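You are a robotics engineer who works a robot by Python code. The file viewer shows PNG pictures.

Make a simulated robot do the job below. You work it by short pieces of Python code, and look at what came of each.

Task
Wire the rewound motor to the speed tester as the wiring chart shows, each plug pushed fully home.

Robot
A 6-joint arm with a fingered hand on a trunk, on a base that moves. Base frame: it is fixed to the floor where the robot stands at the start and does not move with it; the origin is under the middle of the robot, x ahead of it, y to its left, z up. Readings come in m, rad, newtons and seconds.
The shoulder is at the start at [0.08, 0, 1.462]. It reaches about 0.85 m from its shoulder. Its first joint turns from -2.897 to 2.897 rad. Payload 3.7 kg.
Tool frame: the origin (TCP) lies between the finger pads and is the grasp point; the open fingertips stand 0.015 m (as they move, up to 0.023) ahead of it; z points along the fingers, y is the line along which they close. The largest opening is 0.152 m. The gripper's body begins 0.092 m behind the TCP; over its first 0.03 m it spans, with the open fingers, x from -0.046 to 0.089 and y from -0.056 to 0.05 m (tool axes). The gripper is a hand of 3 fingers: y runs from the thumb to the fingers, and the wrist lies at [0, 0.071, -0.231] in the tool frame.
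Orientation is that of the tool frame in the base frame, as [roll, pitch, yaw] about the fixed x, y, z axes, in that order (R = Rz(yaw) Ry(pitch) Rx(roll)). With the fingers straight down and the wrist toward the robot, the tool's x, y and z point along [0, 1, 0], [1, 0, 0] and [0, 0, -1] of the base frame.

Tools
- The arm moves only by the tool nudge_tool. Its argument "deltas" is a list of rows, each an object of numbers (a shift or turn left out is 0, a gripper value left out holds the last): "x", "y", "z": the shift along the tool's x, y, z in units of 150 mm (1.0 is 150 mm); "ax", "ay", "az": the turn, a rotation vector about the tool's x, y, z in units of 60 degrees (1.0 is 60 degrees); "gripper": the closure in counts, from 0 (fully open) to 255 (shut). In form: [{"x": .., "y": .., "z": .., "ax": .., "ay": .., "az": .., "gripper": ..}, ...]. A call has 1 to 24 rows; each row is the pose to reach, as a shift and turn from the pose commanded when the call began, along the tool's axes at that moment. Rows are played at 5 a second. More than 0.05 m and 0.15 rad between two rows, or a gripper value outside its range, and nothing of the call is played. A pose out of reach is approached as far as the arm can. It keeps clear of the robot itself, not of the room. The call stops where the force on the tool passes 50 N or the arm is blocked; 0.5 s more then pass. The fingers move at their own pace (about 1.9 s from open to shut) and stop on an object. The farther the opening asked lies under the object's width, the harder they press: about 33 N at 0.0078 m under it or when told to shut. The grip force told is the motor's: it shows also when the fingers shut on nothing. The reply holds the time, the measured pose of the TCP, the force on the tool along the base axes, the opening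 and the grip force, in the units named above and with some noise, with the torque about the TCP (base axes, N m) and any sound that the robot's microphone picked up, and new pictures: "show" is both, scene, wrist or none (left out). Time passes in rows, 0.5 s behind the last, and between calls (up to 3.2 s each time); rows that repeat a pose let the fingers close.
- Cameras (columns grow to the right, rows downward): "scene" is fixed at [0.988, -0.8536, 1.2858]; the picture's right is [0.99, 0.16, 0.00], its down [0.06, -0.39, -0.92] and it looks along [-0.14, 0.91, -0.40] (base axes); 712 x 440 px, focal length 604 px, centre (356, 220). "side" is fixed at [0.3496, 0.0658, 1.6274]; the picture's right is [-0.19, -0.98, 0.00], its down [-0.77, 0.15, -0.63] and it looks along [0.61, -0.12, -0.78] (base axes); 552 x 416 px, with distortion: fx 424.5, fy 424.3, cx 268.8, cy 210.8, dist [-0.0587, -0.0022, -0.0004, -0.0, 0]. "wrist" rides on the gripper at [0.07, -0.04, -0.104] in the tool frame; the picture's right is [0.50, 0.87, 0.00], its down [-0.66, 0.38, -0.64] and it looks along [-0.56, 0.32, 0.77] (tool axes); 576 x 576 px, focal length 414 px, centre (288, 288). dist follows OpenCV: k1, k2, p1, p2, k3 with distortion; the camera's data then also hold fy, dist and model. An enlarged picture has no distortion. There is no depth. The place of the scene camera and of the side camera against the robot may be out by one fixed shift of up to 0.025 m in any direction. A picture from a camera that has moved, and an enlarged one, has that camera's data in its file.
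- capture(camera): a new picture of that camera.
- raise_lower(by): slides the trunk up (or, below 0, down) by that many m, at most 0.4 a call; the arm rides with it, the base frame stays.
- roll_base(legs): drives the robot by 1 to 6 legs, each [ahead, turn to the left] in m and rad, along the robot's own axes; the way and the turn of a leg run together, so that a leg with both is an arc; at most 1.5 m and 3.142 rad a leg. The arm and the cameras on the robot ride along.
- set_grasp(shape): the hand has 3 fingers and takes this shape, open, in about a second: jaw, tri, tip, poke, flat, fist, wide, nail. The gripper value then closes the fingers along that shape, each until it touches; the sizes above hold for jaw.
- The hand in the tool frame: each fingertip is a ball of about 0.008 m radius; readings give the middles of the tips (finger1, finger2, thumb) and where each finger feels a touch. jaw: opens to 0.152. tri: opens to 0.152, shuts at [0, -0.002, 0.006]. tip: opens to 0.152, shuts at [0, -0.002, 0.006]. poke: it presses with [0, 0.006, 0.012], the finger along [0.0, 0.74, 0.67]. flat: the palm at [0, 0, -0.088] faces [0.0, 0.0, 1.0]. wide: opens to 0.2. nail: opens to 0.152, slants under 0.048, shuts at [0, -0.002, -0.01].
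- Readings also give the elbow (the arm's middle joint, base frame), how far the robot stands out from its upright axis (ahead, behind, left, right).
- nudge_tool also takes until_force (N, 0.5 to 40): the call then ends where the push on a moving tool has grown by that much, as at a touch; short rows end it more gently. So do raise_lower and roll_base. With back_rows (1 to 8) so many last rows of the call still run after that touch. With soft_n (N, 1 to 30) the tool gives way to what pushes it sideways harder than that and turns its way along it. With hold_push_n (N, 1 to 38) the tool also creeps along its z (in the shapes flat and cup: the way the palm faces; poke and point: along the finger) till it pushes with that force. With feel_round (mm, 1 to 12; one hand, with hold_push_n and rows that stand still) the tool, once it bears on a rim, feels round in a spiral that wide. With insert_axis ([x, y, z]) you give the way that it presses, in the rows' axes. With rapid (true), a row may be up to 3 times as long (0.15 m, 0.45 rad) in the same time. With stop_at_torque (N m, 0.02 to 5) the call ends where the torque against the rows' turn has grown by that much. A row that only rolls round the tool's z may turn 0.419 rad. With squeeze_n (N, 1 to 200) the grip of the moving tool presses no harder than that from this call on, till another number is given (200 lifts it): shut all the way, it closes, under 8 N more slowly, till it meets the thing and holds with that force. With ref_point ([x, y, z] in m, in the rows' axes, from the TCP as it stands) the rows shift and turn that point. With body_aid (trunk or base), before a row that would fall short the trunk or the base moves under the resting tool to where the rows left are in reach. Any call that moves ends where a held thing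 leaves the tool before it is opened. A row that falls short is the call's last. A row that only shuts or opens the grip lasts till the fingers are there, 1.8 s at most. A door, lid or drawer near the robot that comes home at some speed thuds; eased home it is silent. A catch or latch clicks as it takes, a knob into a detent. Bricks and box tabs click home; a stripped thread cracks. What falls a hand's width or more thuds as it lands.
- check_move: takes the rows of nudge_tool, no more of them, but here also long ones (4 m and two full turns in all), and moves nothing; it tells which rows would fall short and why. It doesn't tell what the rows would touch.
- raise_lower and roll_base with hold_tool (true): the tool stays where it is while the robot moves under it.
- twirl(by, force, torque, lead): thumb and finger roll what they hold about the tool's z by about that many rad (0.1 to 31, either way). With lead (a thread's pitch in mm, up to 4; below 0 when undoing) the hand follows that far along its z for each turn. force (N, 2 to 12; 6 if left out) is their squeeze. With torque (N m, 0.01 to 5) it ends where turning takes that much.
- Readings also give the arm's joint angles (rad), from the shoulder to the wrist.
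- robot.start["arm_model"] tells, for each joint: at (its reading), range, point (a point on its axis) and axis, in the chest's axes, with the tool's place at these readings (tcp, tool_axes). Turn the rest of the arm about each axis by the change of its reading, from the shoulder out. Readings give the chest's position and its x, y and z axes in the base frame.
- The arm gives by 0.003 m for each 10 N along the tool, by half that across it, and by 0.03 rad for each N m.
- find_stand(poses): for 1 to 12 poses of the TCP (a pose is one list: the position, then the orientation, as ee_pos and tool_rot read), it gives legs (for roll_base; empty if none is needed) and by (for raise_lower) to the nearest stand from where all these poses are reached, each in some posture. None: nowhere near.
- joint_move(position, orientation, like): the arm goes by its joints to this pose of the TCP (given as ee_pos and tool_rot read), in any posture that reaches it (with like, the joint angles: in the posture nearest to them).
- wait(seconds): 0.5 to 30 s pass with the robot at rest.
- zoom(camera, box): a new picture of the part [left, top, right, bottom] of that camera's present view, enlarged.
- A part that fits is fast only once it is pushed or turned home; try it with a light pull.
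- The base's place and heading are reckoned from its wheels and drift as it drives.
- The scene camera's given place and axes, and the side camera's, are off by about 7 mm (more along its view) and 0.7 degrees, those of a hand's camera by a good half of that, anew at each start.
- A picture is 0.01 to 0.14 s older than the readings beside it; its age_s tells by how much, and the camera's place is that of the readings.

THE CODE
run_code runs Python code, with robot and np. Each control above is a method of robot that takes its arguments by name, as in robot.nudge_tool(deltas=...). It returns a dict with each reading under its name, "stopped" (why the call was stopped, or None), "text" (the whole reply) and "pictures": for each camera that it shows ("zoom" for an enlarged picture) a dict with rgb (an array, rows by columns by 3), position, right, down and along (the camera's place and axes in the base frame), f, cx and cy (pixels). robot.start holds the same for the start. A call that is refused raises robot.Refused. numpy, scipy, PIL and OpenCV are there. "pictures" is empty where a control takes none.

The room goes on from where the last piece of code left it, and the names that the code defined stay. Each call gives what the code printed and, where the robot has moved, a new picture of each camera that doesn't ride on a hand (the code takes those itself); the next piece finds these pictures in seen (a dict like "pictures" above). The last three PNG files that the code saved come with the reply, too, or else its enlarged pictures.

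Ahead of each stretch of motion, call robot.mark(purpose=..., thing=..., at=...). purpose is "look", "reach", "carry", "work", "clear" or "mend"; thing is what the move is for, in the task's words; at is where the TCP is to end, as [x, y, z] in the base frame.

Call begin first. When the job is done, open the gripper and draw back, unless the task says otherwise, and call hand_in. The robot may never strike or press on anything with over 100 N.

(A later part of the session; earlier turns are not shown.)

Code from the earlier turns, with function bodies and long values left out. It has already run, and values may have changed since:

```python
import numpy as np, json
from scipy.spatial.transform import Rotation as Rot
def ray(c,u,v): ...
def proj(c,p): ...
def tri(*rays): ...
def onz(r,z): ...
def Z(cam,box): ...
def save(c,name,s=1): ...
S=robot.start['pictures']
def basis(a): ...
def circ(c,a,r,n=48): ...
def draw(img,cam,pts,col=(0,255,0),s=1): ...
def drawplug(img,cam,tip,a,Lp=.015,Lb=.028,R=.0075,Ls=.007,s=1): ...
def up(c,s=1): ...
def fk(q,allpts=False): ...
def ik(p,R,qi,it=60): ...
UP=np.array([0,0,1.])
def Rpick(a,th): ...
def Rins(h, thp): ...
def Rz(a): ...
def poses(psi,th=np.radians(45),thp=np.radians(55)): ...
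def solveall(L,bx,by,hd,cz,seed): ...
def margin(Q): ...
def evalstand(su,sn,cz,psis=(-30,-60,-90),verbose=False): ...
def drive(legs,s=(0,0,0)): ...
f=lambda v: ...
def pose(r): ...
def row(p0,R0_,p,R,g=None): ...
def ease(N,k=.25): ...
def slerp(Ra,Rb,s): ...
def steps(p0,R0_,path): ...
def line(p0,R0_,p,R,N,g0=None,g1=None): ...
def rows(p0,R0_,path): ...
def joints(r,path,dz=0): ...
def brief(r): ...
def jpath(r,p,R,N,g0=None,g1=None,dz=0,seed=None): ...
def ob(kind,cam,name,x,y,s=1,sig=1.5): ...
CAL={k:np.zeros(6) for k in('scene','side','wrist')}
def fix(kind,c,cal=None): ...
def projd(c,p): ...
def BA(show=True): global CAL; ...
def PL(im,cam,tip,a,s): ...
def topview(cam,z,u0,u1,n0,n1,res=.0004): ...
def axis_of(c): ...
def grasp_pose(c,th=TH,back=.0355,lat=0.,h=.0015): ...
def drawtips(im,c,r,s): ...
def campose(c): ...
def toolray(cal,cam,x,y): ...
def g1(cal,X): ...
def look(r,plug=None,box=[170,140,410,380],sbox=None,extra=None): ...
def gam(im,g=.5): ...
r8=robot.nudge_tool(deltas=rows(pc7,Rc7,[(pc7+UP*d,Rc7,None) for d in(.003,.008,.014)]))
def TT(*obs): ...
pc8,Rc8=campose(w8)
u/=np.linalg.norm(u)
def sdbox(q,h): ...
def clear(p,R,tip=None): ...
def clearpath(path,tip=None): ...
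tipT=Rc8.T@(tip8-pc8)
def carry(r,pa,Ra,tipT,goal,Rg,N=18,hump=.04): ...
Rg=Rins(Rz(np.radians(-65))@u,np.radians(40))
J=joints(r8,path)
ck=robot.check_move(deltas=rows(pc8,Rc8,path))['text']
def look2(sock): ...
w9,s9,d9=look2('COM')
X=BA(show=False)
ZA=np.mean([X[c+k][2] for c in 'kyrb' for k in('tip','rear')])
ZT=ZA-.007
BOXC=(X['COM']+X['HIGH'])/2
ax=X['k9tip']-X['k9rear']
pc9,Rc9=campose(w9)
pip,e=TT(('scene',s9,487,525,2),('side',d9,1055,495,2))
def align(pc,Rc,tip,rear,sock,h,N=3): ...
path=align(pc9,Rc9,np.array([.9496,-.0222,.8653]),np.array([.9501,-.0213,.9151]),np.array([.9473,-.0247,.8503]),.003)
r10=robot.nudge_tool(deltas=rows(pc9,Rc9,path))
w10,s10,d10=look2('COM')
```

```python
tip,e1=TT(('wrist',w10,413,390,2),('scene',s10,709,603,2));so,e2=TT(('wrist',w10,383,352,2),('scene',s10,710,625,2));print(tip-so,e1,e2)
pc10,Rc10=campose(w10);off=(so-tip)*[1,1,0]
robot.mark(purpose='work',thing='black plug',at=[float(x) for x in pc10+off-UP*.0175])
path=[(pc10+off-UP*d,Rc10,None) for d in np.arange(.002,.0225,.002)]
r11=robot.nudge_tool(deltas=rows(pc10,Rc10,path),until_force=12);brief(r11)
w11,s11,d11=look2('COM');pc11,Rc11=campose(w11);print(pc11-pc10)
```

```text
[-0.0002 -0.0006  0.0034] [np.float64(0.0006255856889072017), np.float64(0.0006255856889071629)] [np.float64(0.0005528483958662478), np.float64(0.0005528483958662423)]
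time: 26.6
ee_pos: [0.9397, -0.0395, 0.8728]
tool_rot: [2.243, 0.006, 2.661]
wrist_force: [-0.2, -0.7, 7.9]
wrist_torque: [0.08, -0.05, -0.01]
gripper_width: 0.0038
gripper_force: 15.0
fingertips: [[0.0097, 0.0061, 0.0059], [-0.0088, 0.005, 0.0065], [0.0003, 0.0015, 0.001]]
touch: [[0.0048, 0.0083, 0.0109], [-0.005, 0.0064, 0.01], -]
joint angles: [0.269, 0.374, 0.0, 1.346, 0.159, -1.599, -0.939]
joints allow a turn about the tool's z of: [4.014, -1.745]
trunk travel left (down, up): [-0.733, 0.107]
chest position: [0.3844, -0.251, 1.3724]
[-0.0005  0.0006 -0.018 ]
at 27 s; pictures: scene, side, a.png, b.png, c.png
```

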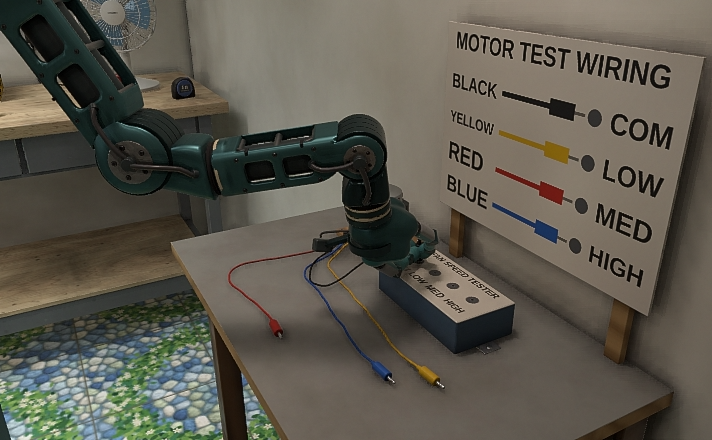

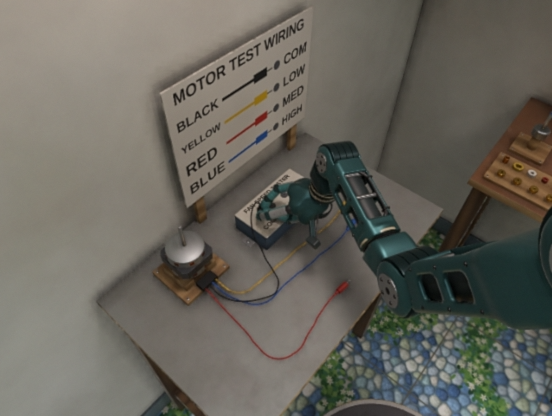

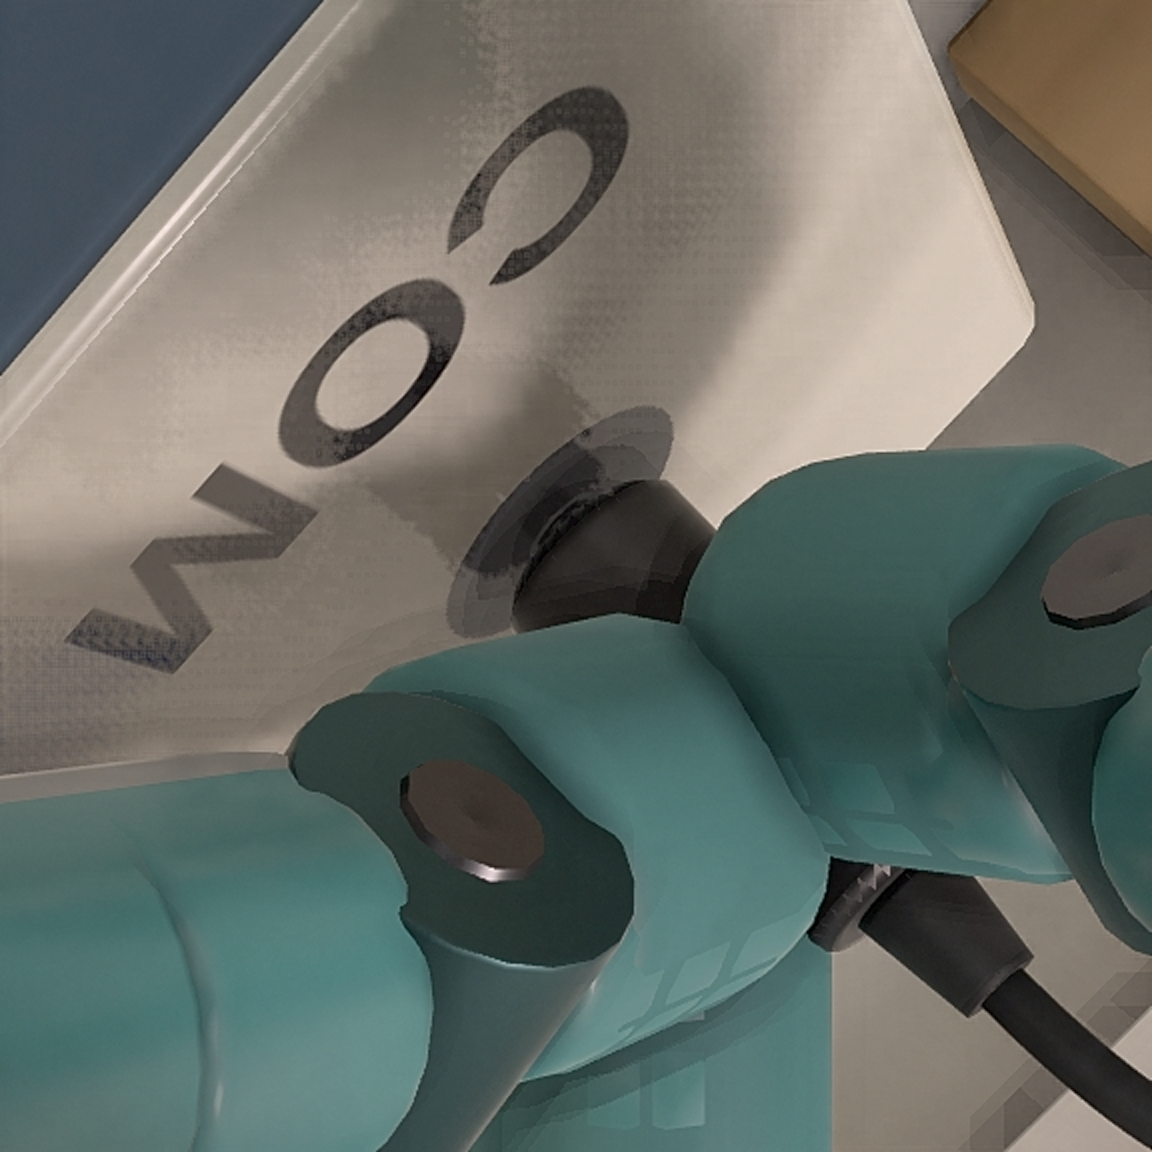

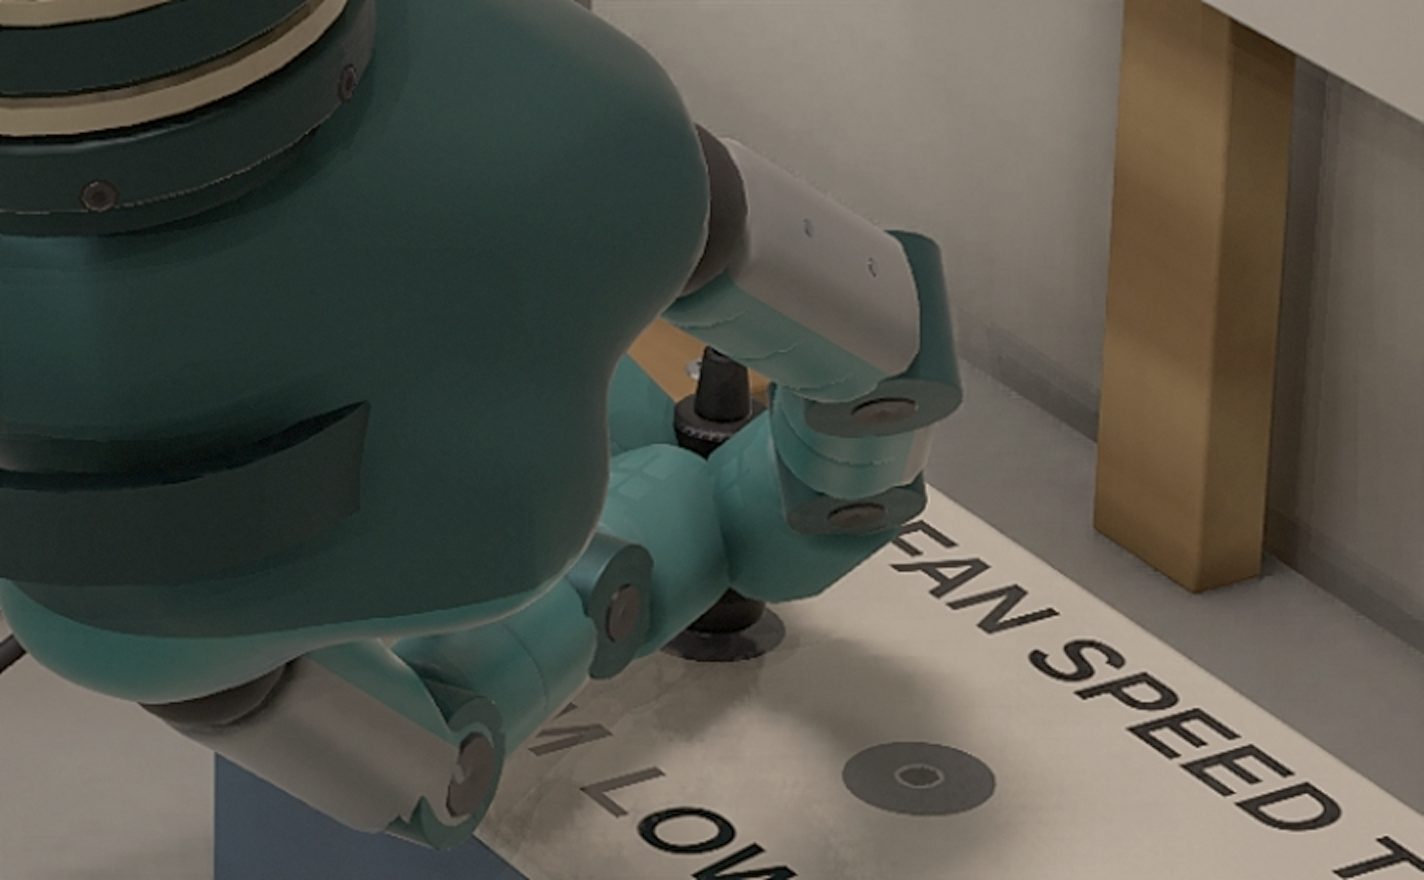

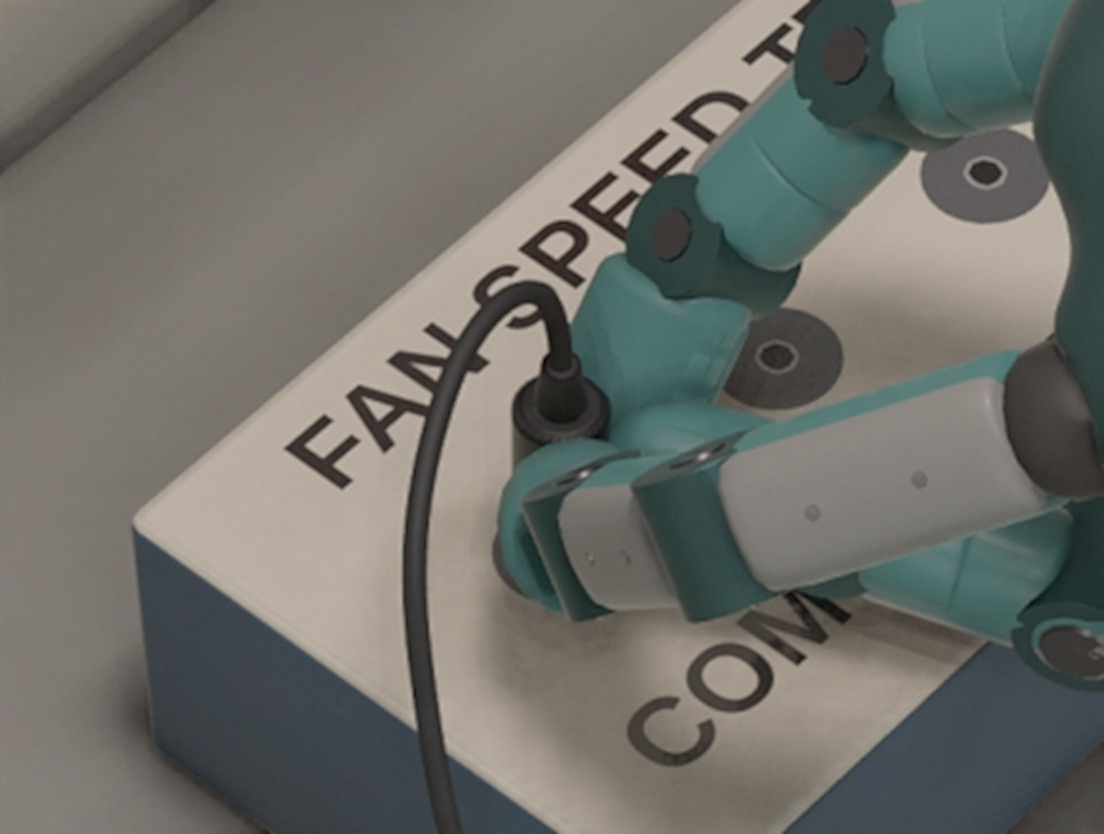

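```python
rear,e=TT(('wrist',w11,1001,988,2),('side',d11,561,366,2));so,e2=TT(('wrist',w11,567,528,2),('scene',s11,710,625,2),('side',d11,559,549,2));print(rear-so,e,e2)
za=Z('wrist',[240,190,310,260]);save(gam(up(za,2),.5),'a.png')
zb=Z('scene',[406,250,432,266]);save(gam(up(zb,1),.5),'b.png')
```

```text
[-0.0004 -0.001   0.0386] [np.float64(0.00021424585532706648), np.float64(0.00021424585532705206)] [np.float64(0.00033292293885575755), np.float64(0.00031305136823937444), np.float64(3.812833034207176e-05)]
at 27 s; pictures: a.png, b.png
```

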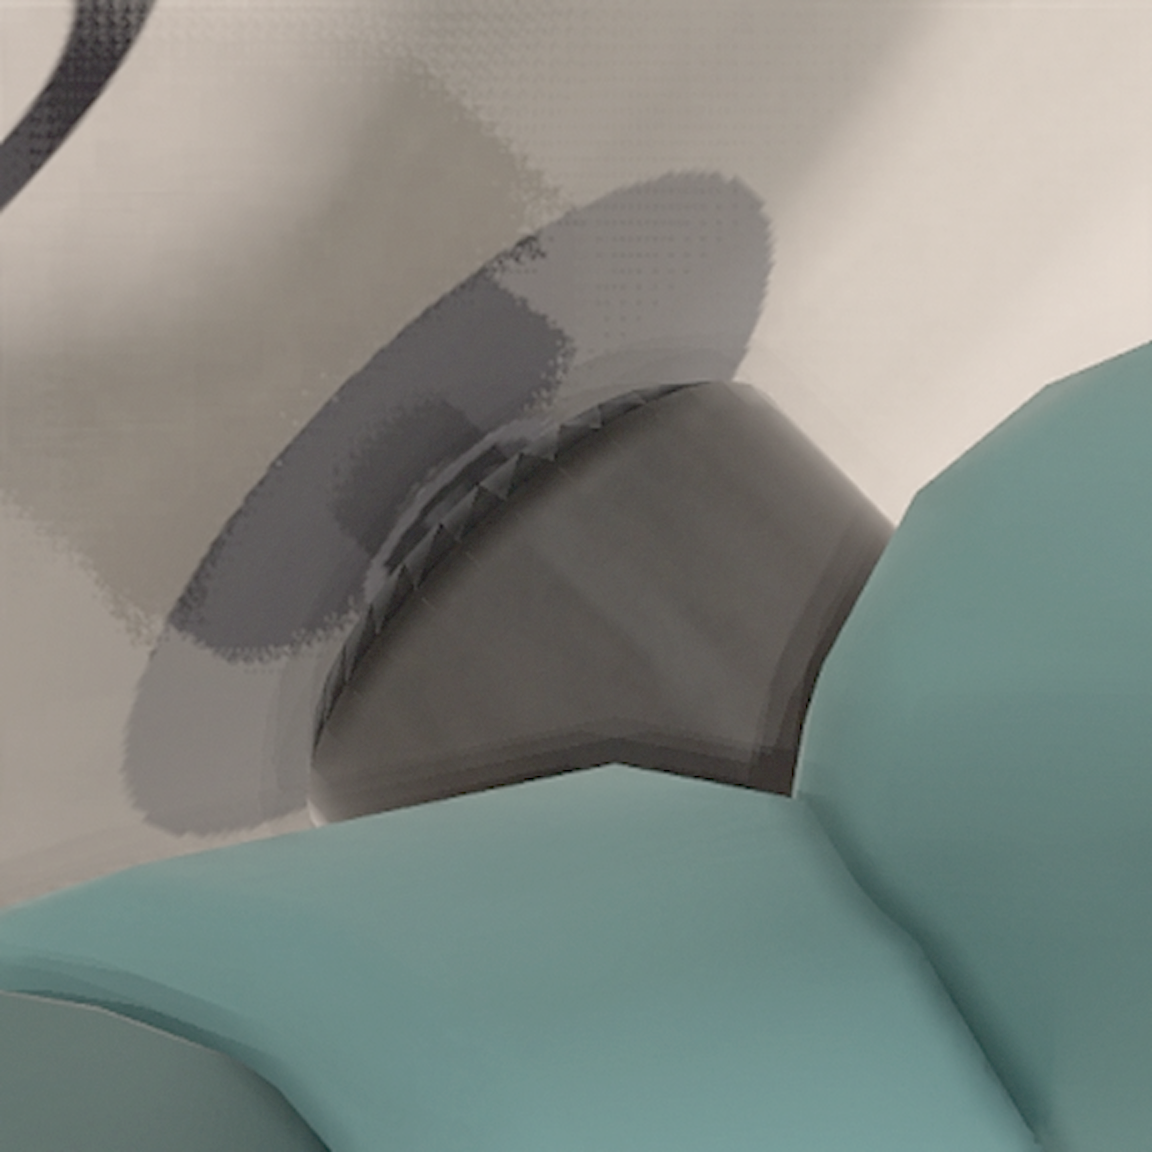

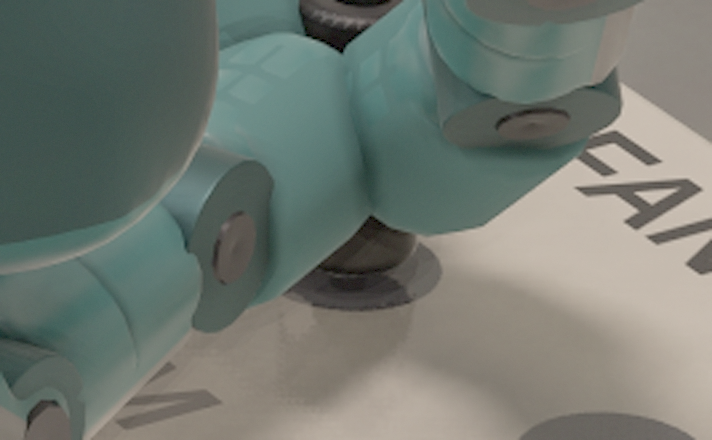

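```python
path=[(pc11-UP*d,Rc11,255) for d in (0,0,.001,.002,.003,.004,.005)]
r12=robot.nudge_tool(deltas=rows(pc11,Rc11,path),until_force=14,squeeze_n=25);brief(r12)
w12,s12,d12=look2('COM');pc12,Rc12=campose(w12);print(pc12-pc11)
```

```text
time: 28.1
ee_pos: [0.9393, -0.0405, 0.8706]
tool_rot: [2.238, 0.008, 2.665]
wrist_force: [-1.2, 0.2, 12.4]
wrist_torque: [0.18, -0.1, 0.01]
gripper_width: 0.0041
gripper_force: 25.1
fingertips: [[0.0097, 0.0061, 0.0059], [-0.0088, 0.005, 0.0065], [0.0004, 0.003, 0.0001]]
touch: [[0.006, 0.0075, 0.0116], [-0.0046, 0.0073, 0.013], [-0.0016, 0.0029, 0.0077]]
joint angles: [0.269, 0.372, 0.0, 1.335, 0.161, -1.583, -0.941]
joints allow a turn about the tool's z of: [4.014, -1.745]
trunk travel left (down, up): [-0.733, 0.107]
chest position: [0.3853, -0.251, 1.373]
heard: snap
[ 0.0014  0.0006 -0.0023]
at 28 s; pictures: scene, side, a.png, b.png, c.png
```

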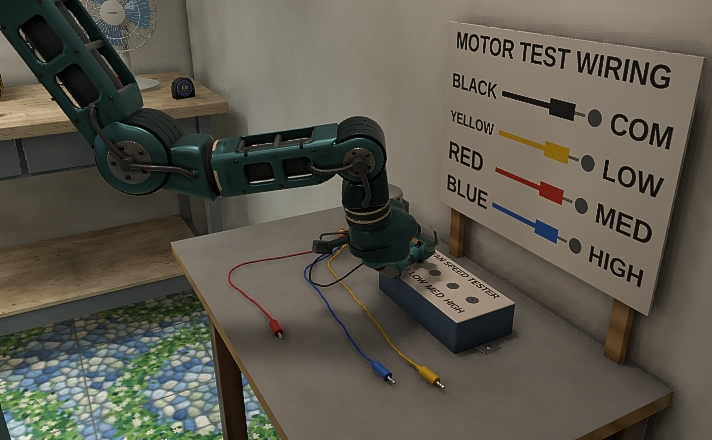

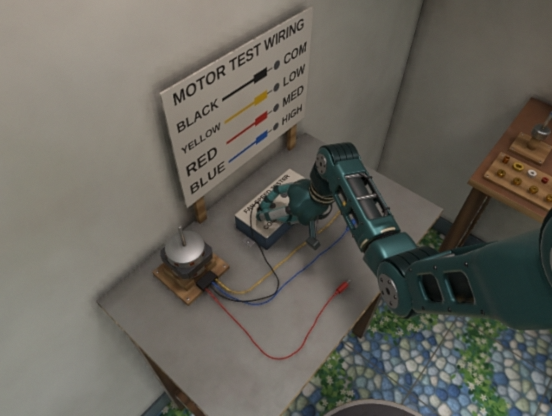

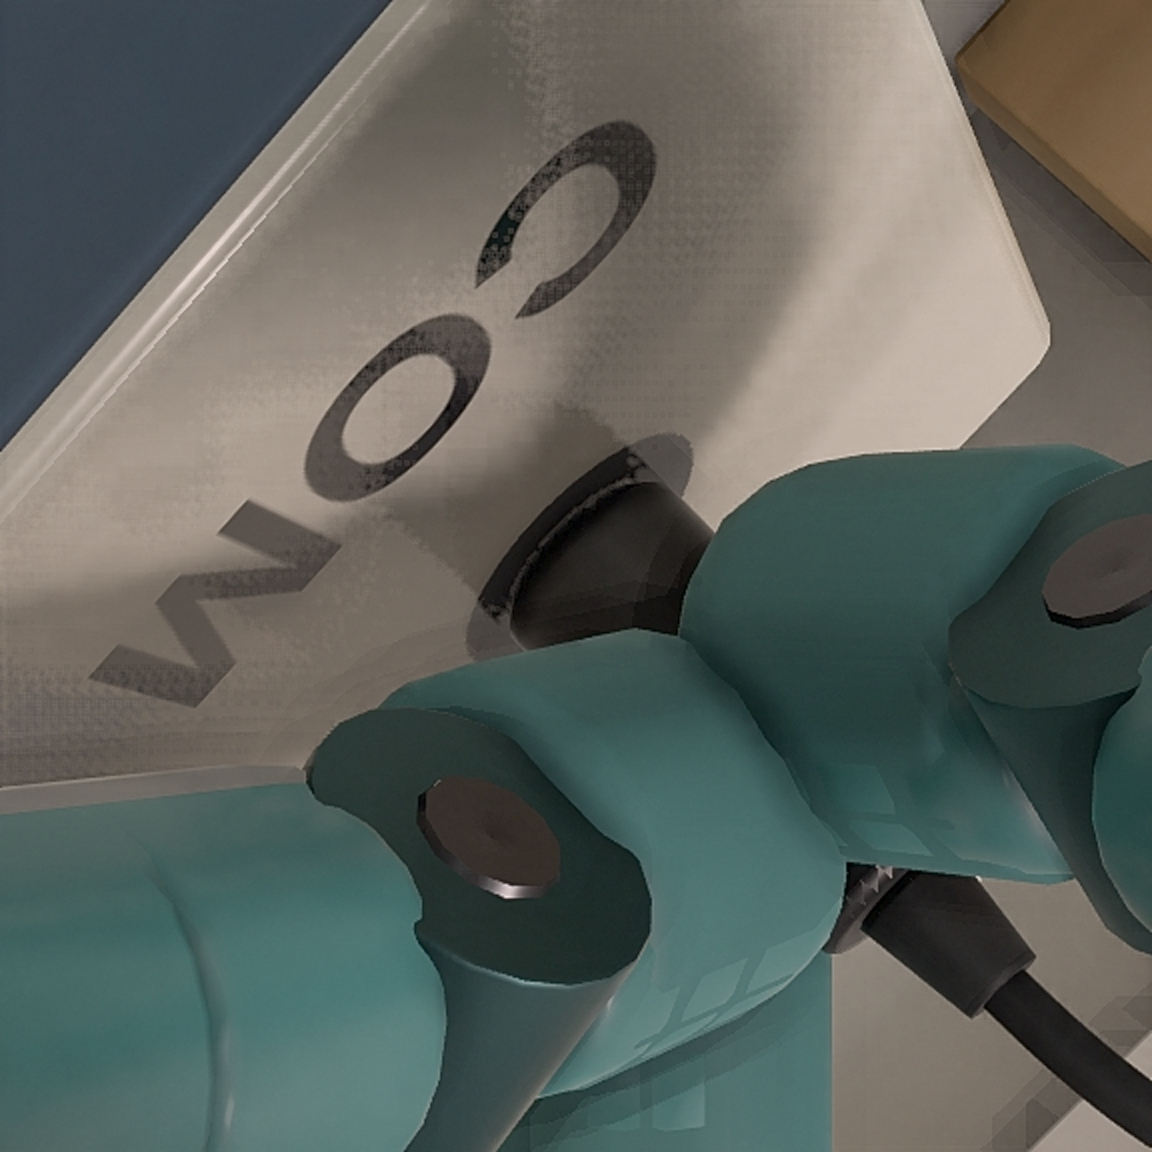

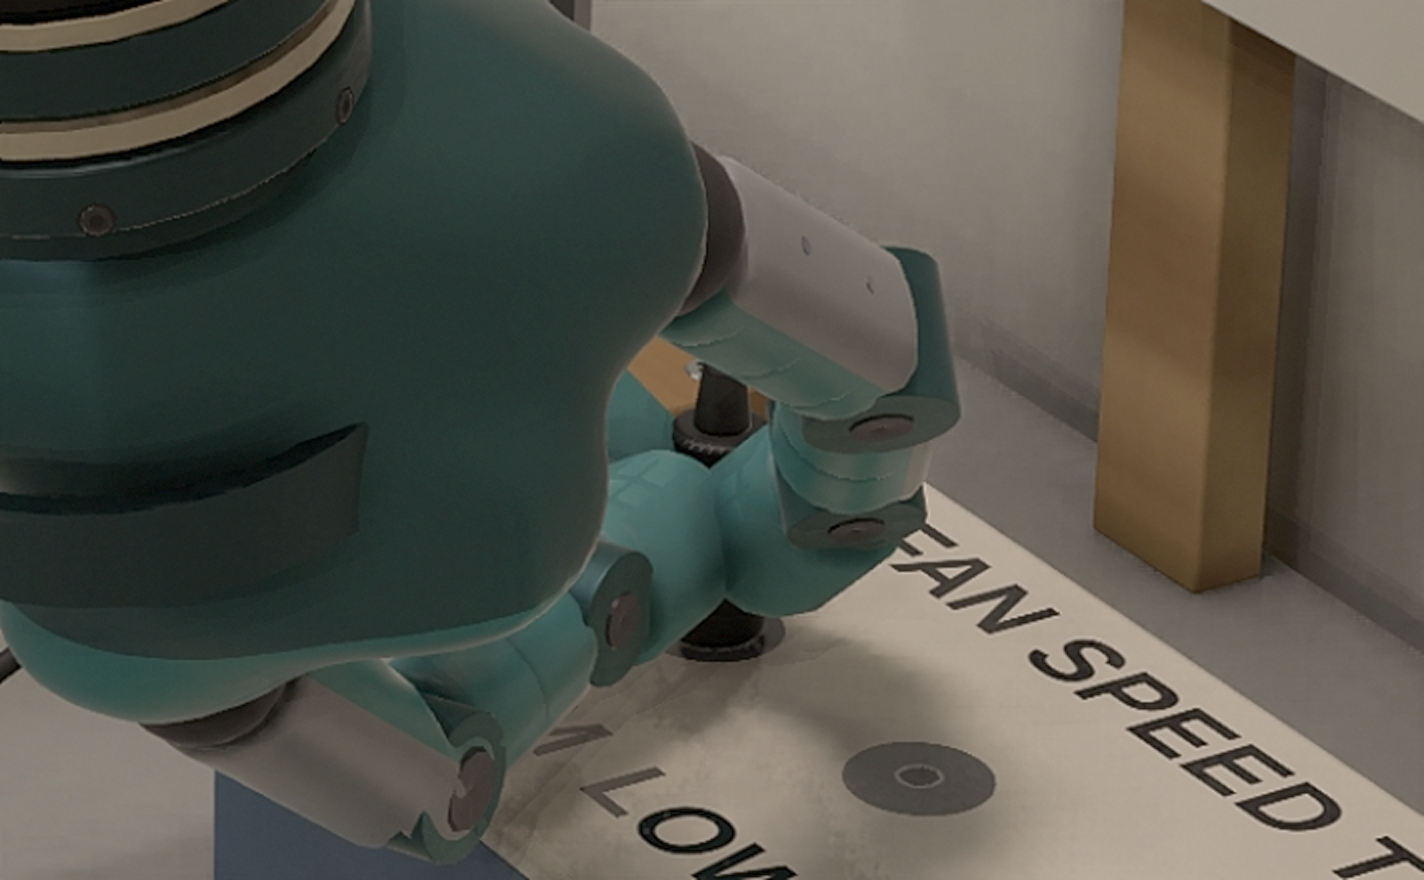

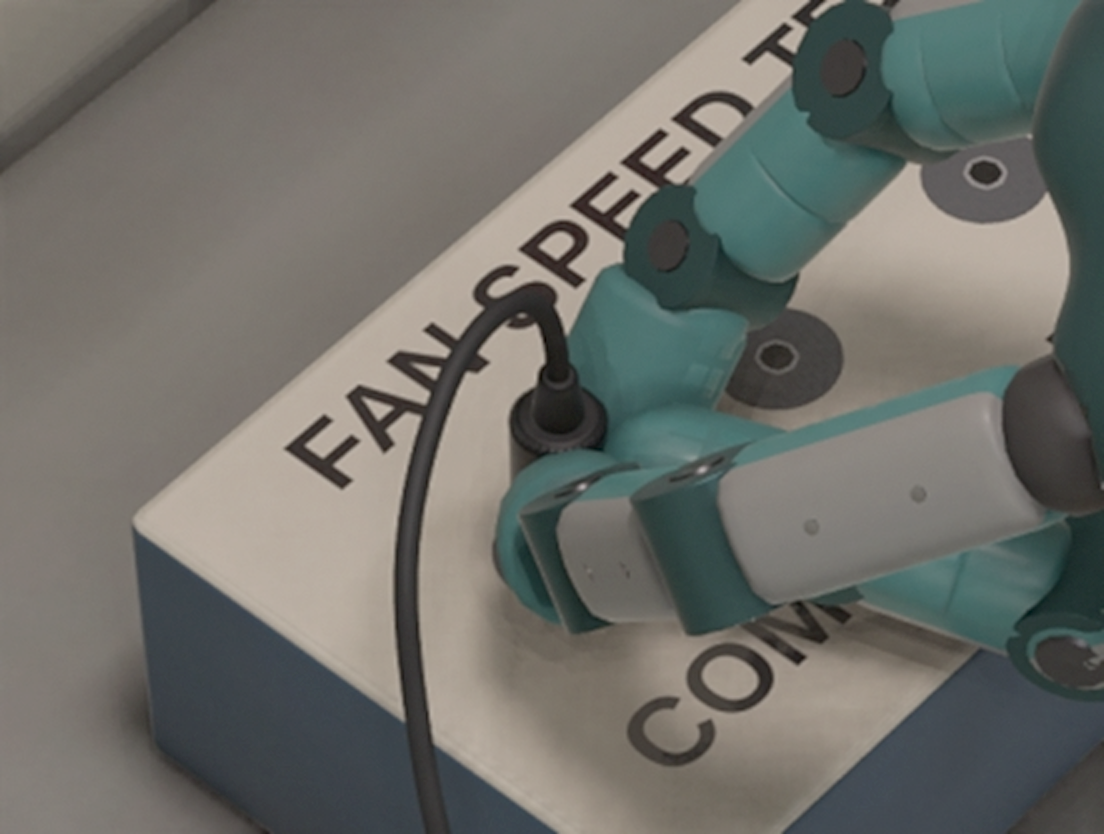

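```python
path=[(pc12+UP*d,Rc12,None) for d in (.003,.006,.0078)]
r13=robot.nudge_tool(deltas=rows(pc12,Rc12,path));brief(r13)
w13,s13,d13=look2('COM');pc13,Rc13=campose(w13);print(pc13-pc12)
```

```text
time: 28.9
ee_pos: [0.939, -0.0406, 0.8709]
tool_rot: [2.249, 0.003, 2.663]
wrist_force: [1.7, 1.7, 1.6]
wrist_torque: [-0.03, -0.04, 0.01]
gripper_width: 0.004
gripper_force: 25.2
fingertips: [[0.0097, 0.0061, 0.0059], [-0.01, 0.0055, 0.006], [0.0004, 0.003, 0.0001]]
touch: [[0.0051, 0.0069, 0.0116], [-0.0043, 0.0086, 0.0125], -]
joint angles: [0.267, 0.372, 0.0, 1.347, 0.155, -1.602, -0.935]
joints allow a turn about the tool's z of: [4.014, -1.745]
trunk travel left (down, up): [-0.733, 0.107]
chest position: [0.387, -0.2505, 1.372]
[-0.0001 -0.0012  0.0006]
at 29 s; pictures: scene, side, a.png, b.png, c.png
```

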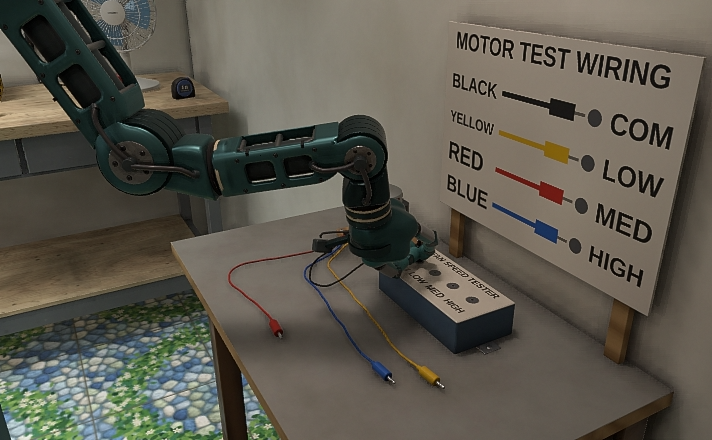

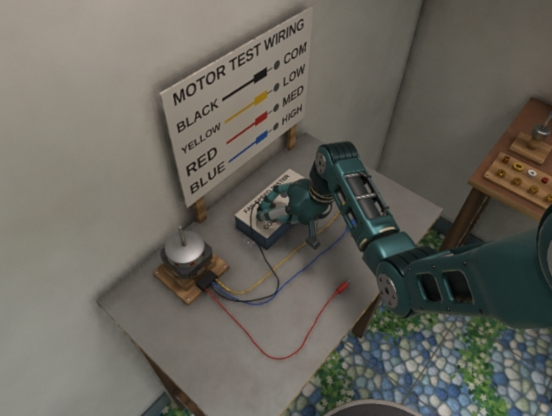

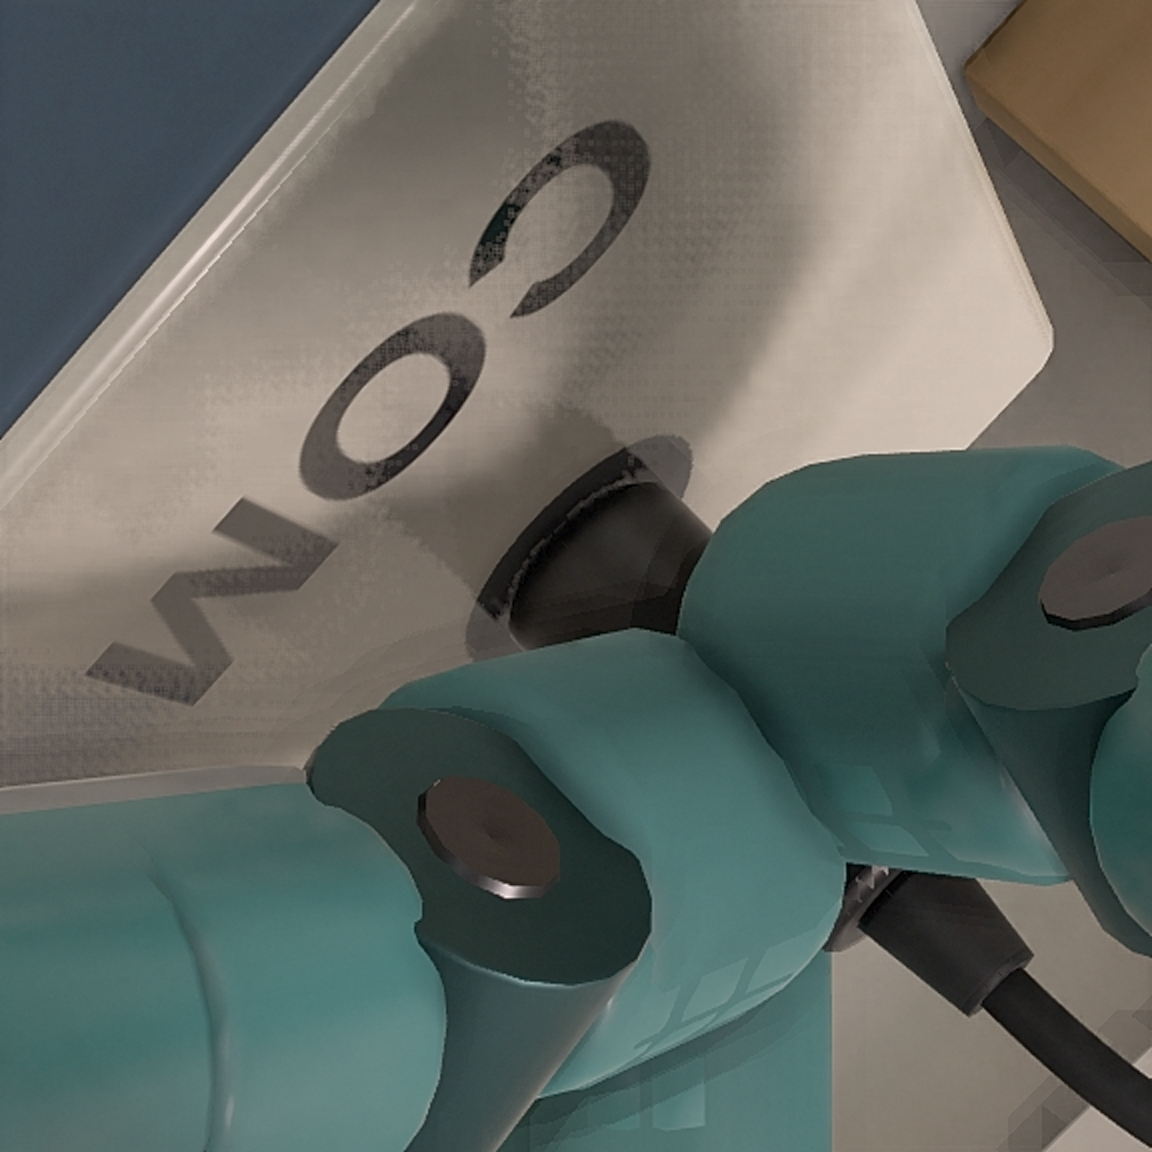

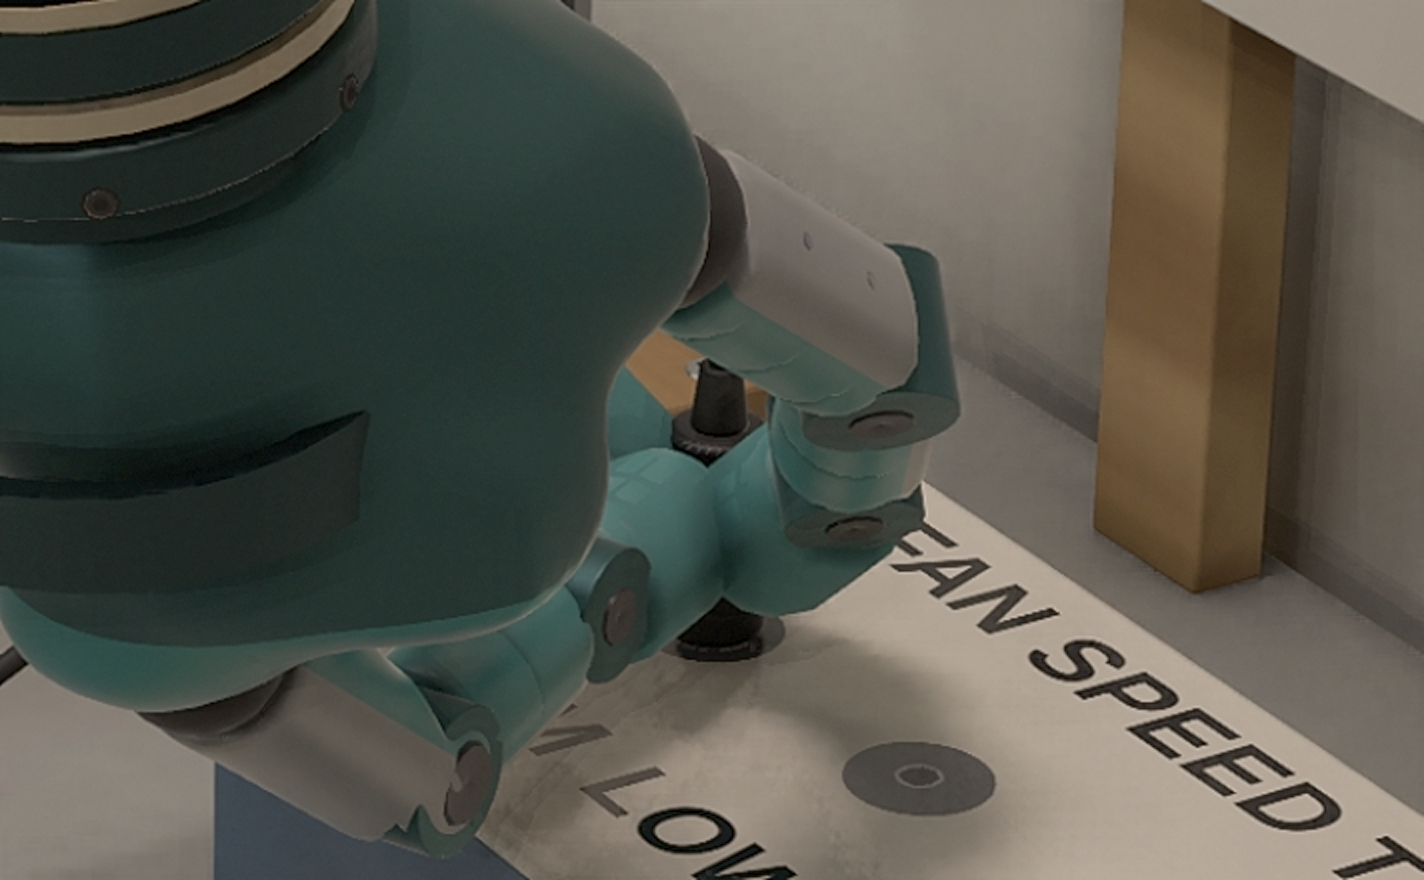

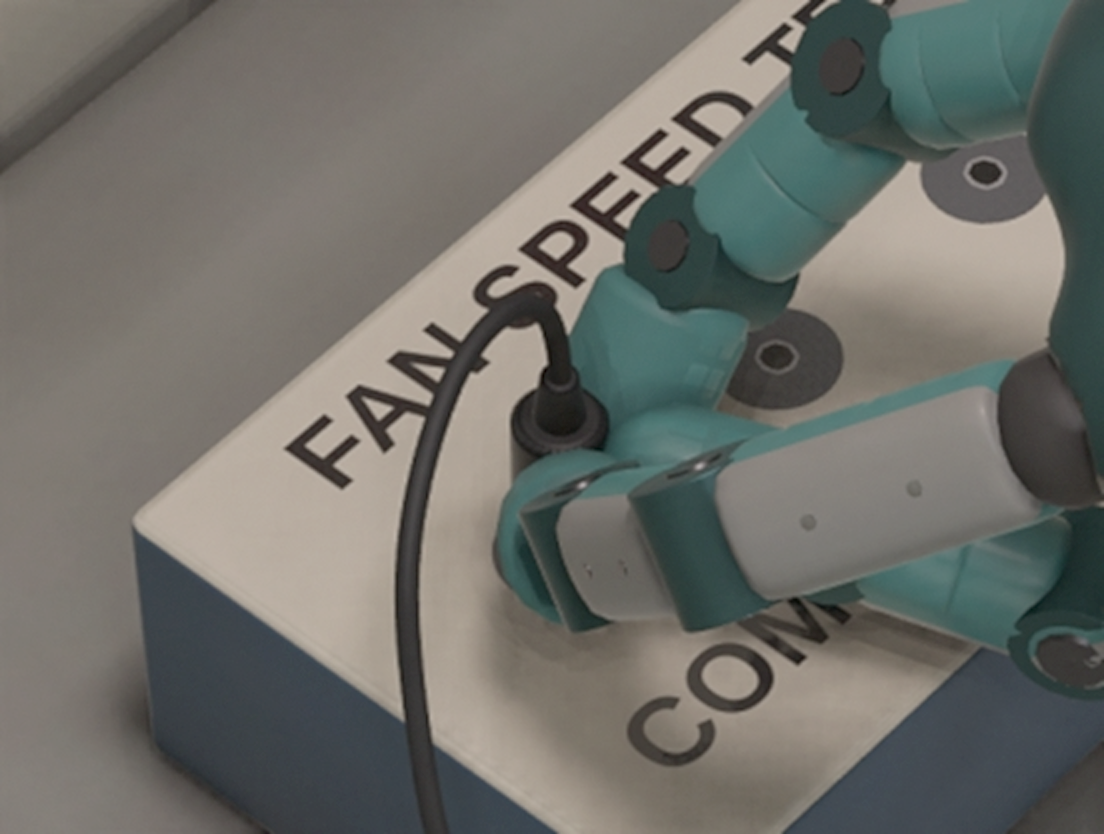

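```python
r14=robot.nudge_tool(deltas=rows(pc13,Rc13,[(pc13+UP*.003,Rc13,None)]));brief(r14)
w14=Z('wrist',[170,130,370,330]);save(gam(up(w14,2),.75),'a.png');pc14,Rc14=campose(w14);print(pc14-pc13)
```

```text
time: 29.4
ee_pos: [0.9394, -0.0404, 0.8714]
tool_rot: [2.258, 0.0, 2.661]
wrist_force: [0.8, 2.3, -3.0]
wrist_torque: [-0.04, 0.02, -0.02]
gripper_width: 0.004
gripper_force: 25.3
fingertips: [[0.0097, 0.0061, 0.0059], [-0.0099, 0.0063, 0.0054], [0.0004, 0.003, 0.0001]]
touch: [[0.0046, 0.0074, 0.0117], [-0.0054, 0.0075, 0.0123], -]
joint angles: [0.267, 0.372, 0.0, 1.353, 0.152, -1.613, -0.934]
joints allow a turn about the tool's z of: [4.014, -1.745]
trunk travel left (down, up): [-0.733, 0.107]
chest position: [0.3881, -0.252, 1.3717]
[-0.0014 -0.0004  0.0005]
at 29 s; pictures: scene, side, a.png
```

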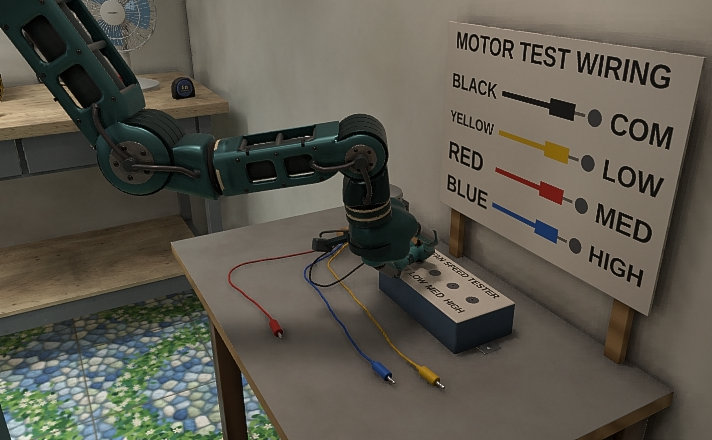

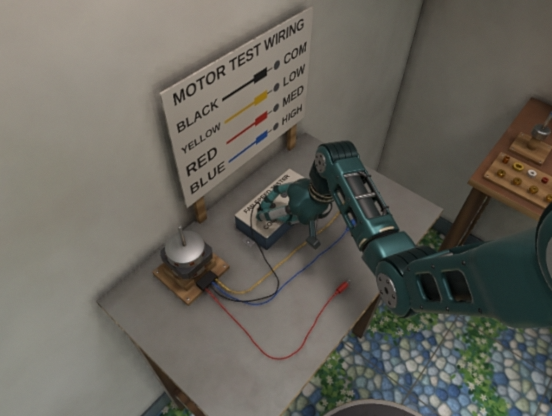

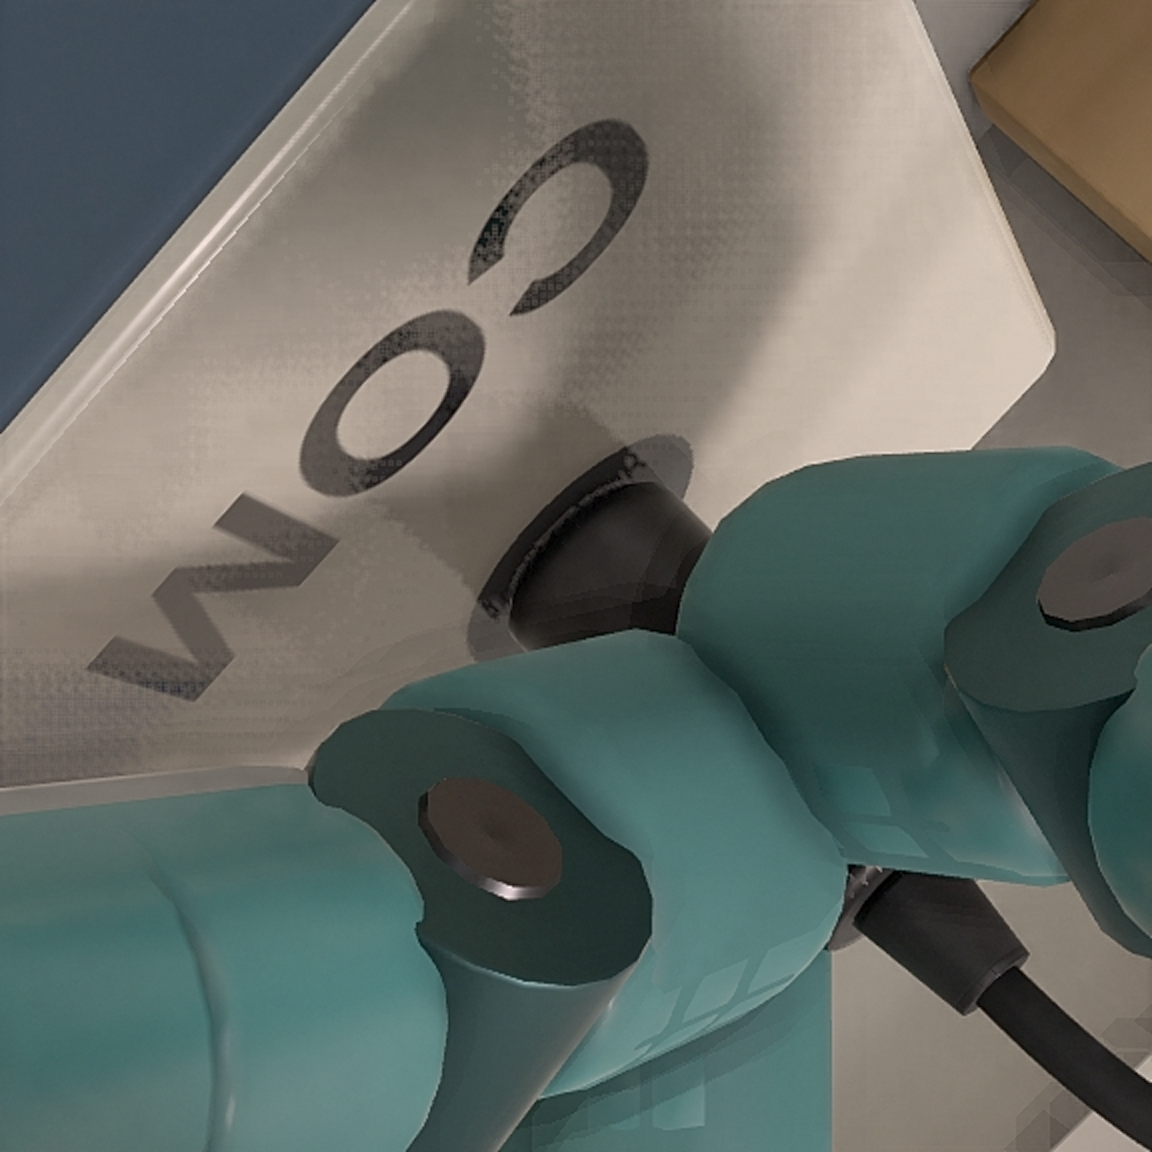

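```python
def hdir(R):
    h=-R[:,2]*[1,1,0];return h/np.linalg.norm(h)
h=hdir(Rc14)
REL=[(0,0,238),(.003,.002,232),(.008,.008,225),(.015,.018,218),(.02,.03,214)]
path=[(pc14+h*b+UP*z,Rc14,g) for b,z,g in REL]
robot.mark(purpose='clear',thing='black plug',at=[float(x) for x in path[-1][0]])
r15=robot.nudge_tool(deltas=rows(pc14,Rc14,path));brief(r15)
w15,s15,d15=look2('COM');pc15,Rc15=campose(w15)
```

```text
time: 31.3
ee_pos: [0.9293, -0.0583, 0.9036]
tool_rot: [2.252, 0.002, 2.661]
wrist_force: [-0.3, -0.1, 0.4]
wrist_torque: [-0.01, -0.01, -0.02]
gripper_width: 0.0253
gripper_force: 0.1
fingertips: [[0.0182, 0.0106, 0.0056], [-0.0175, 0.0097, 0.0052], [0.0003, -0.0214, 0.0059]]
joint angles: [0.305, 0.346, 0.0, 1.513, 0.161, -1.749, -0.951]
joints allow a turn about the tool's z of: [4.189, -1.92]
trunk travel left (down, up): [-0.733, 0.107]
chest position: [0.3863, -0.2506, 1.3713]
at 31 s; pictures: scene, side, a.png, b.png, c.png
```

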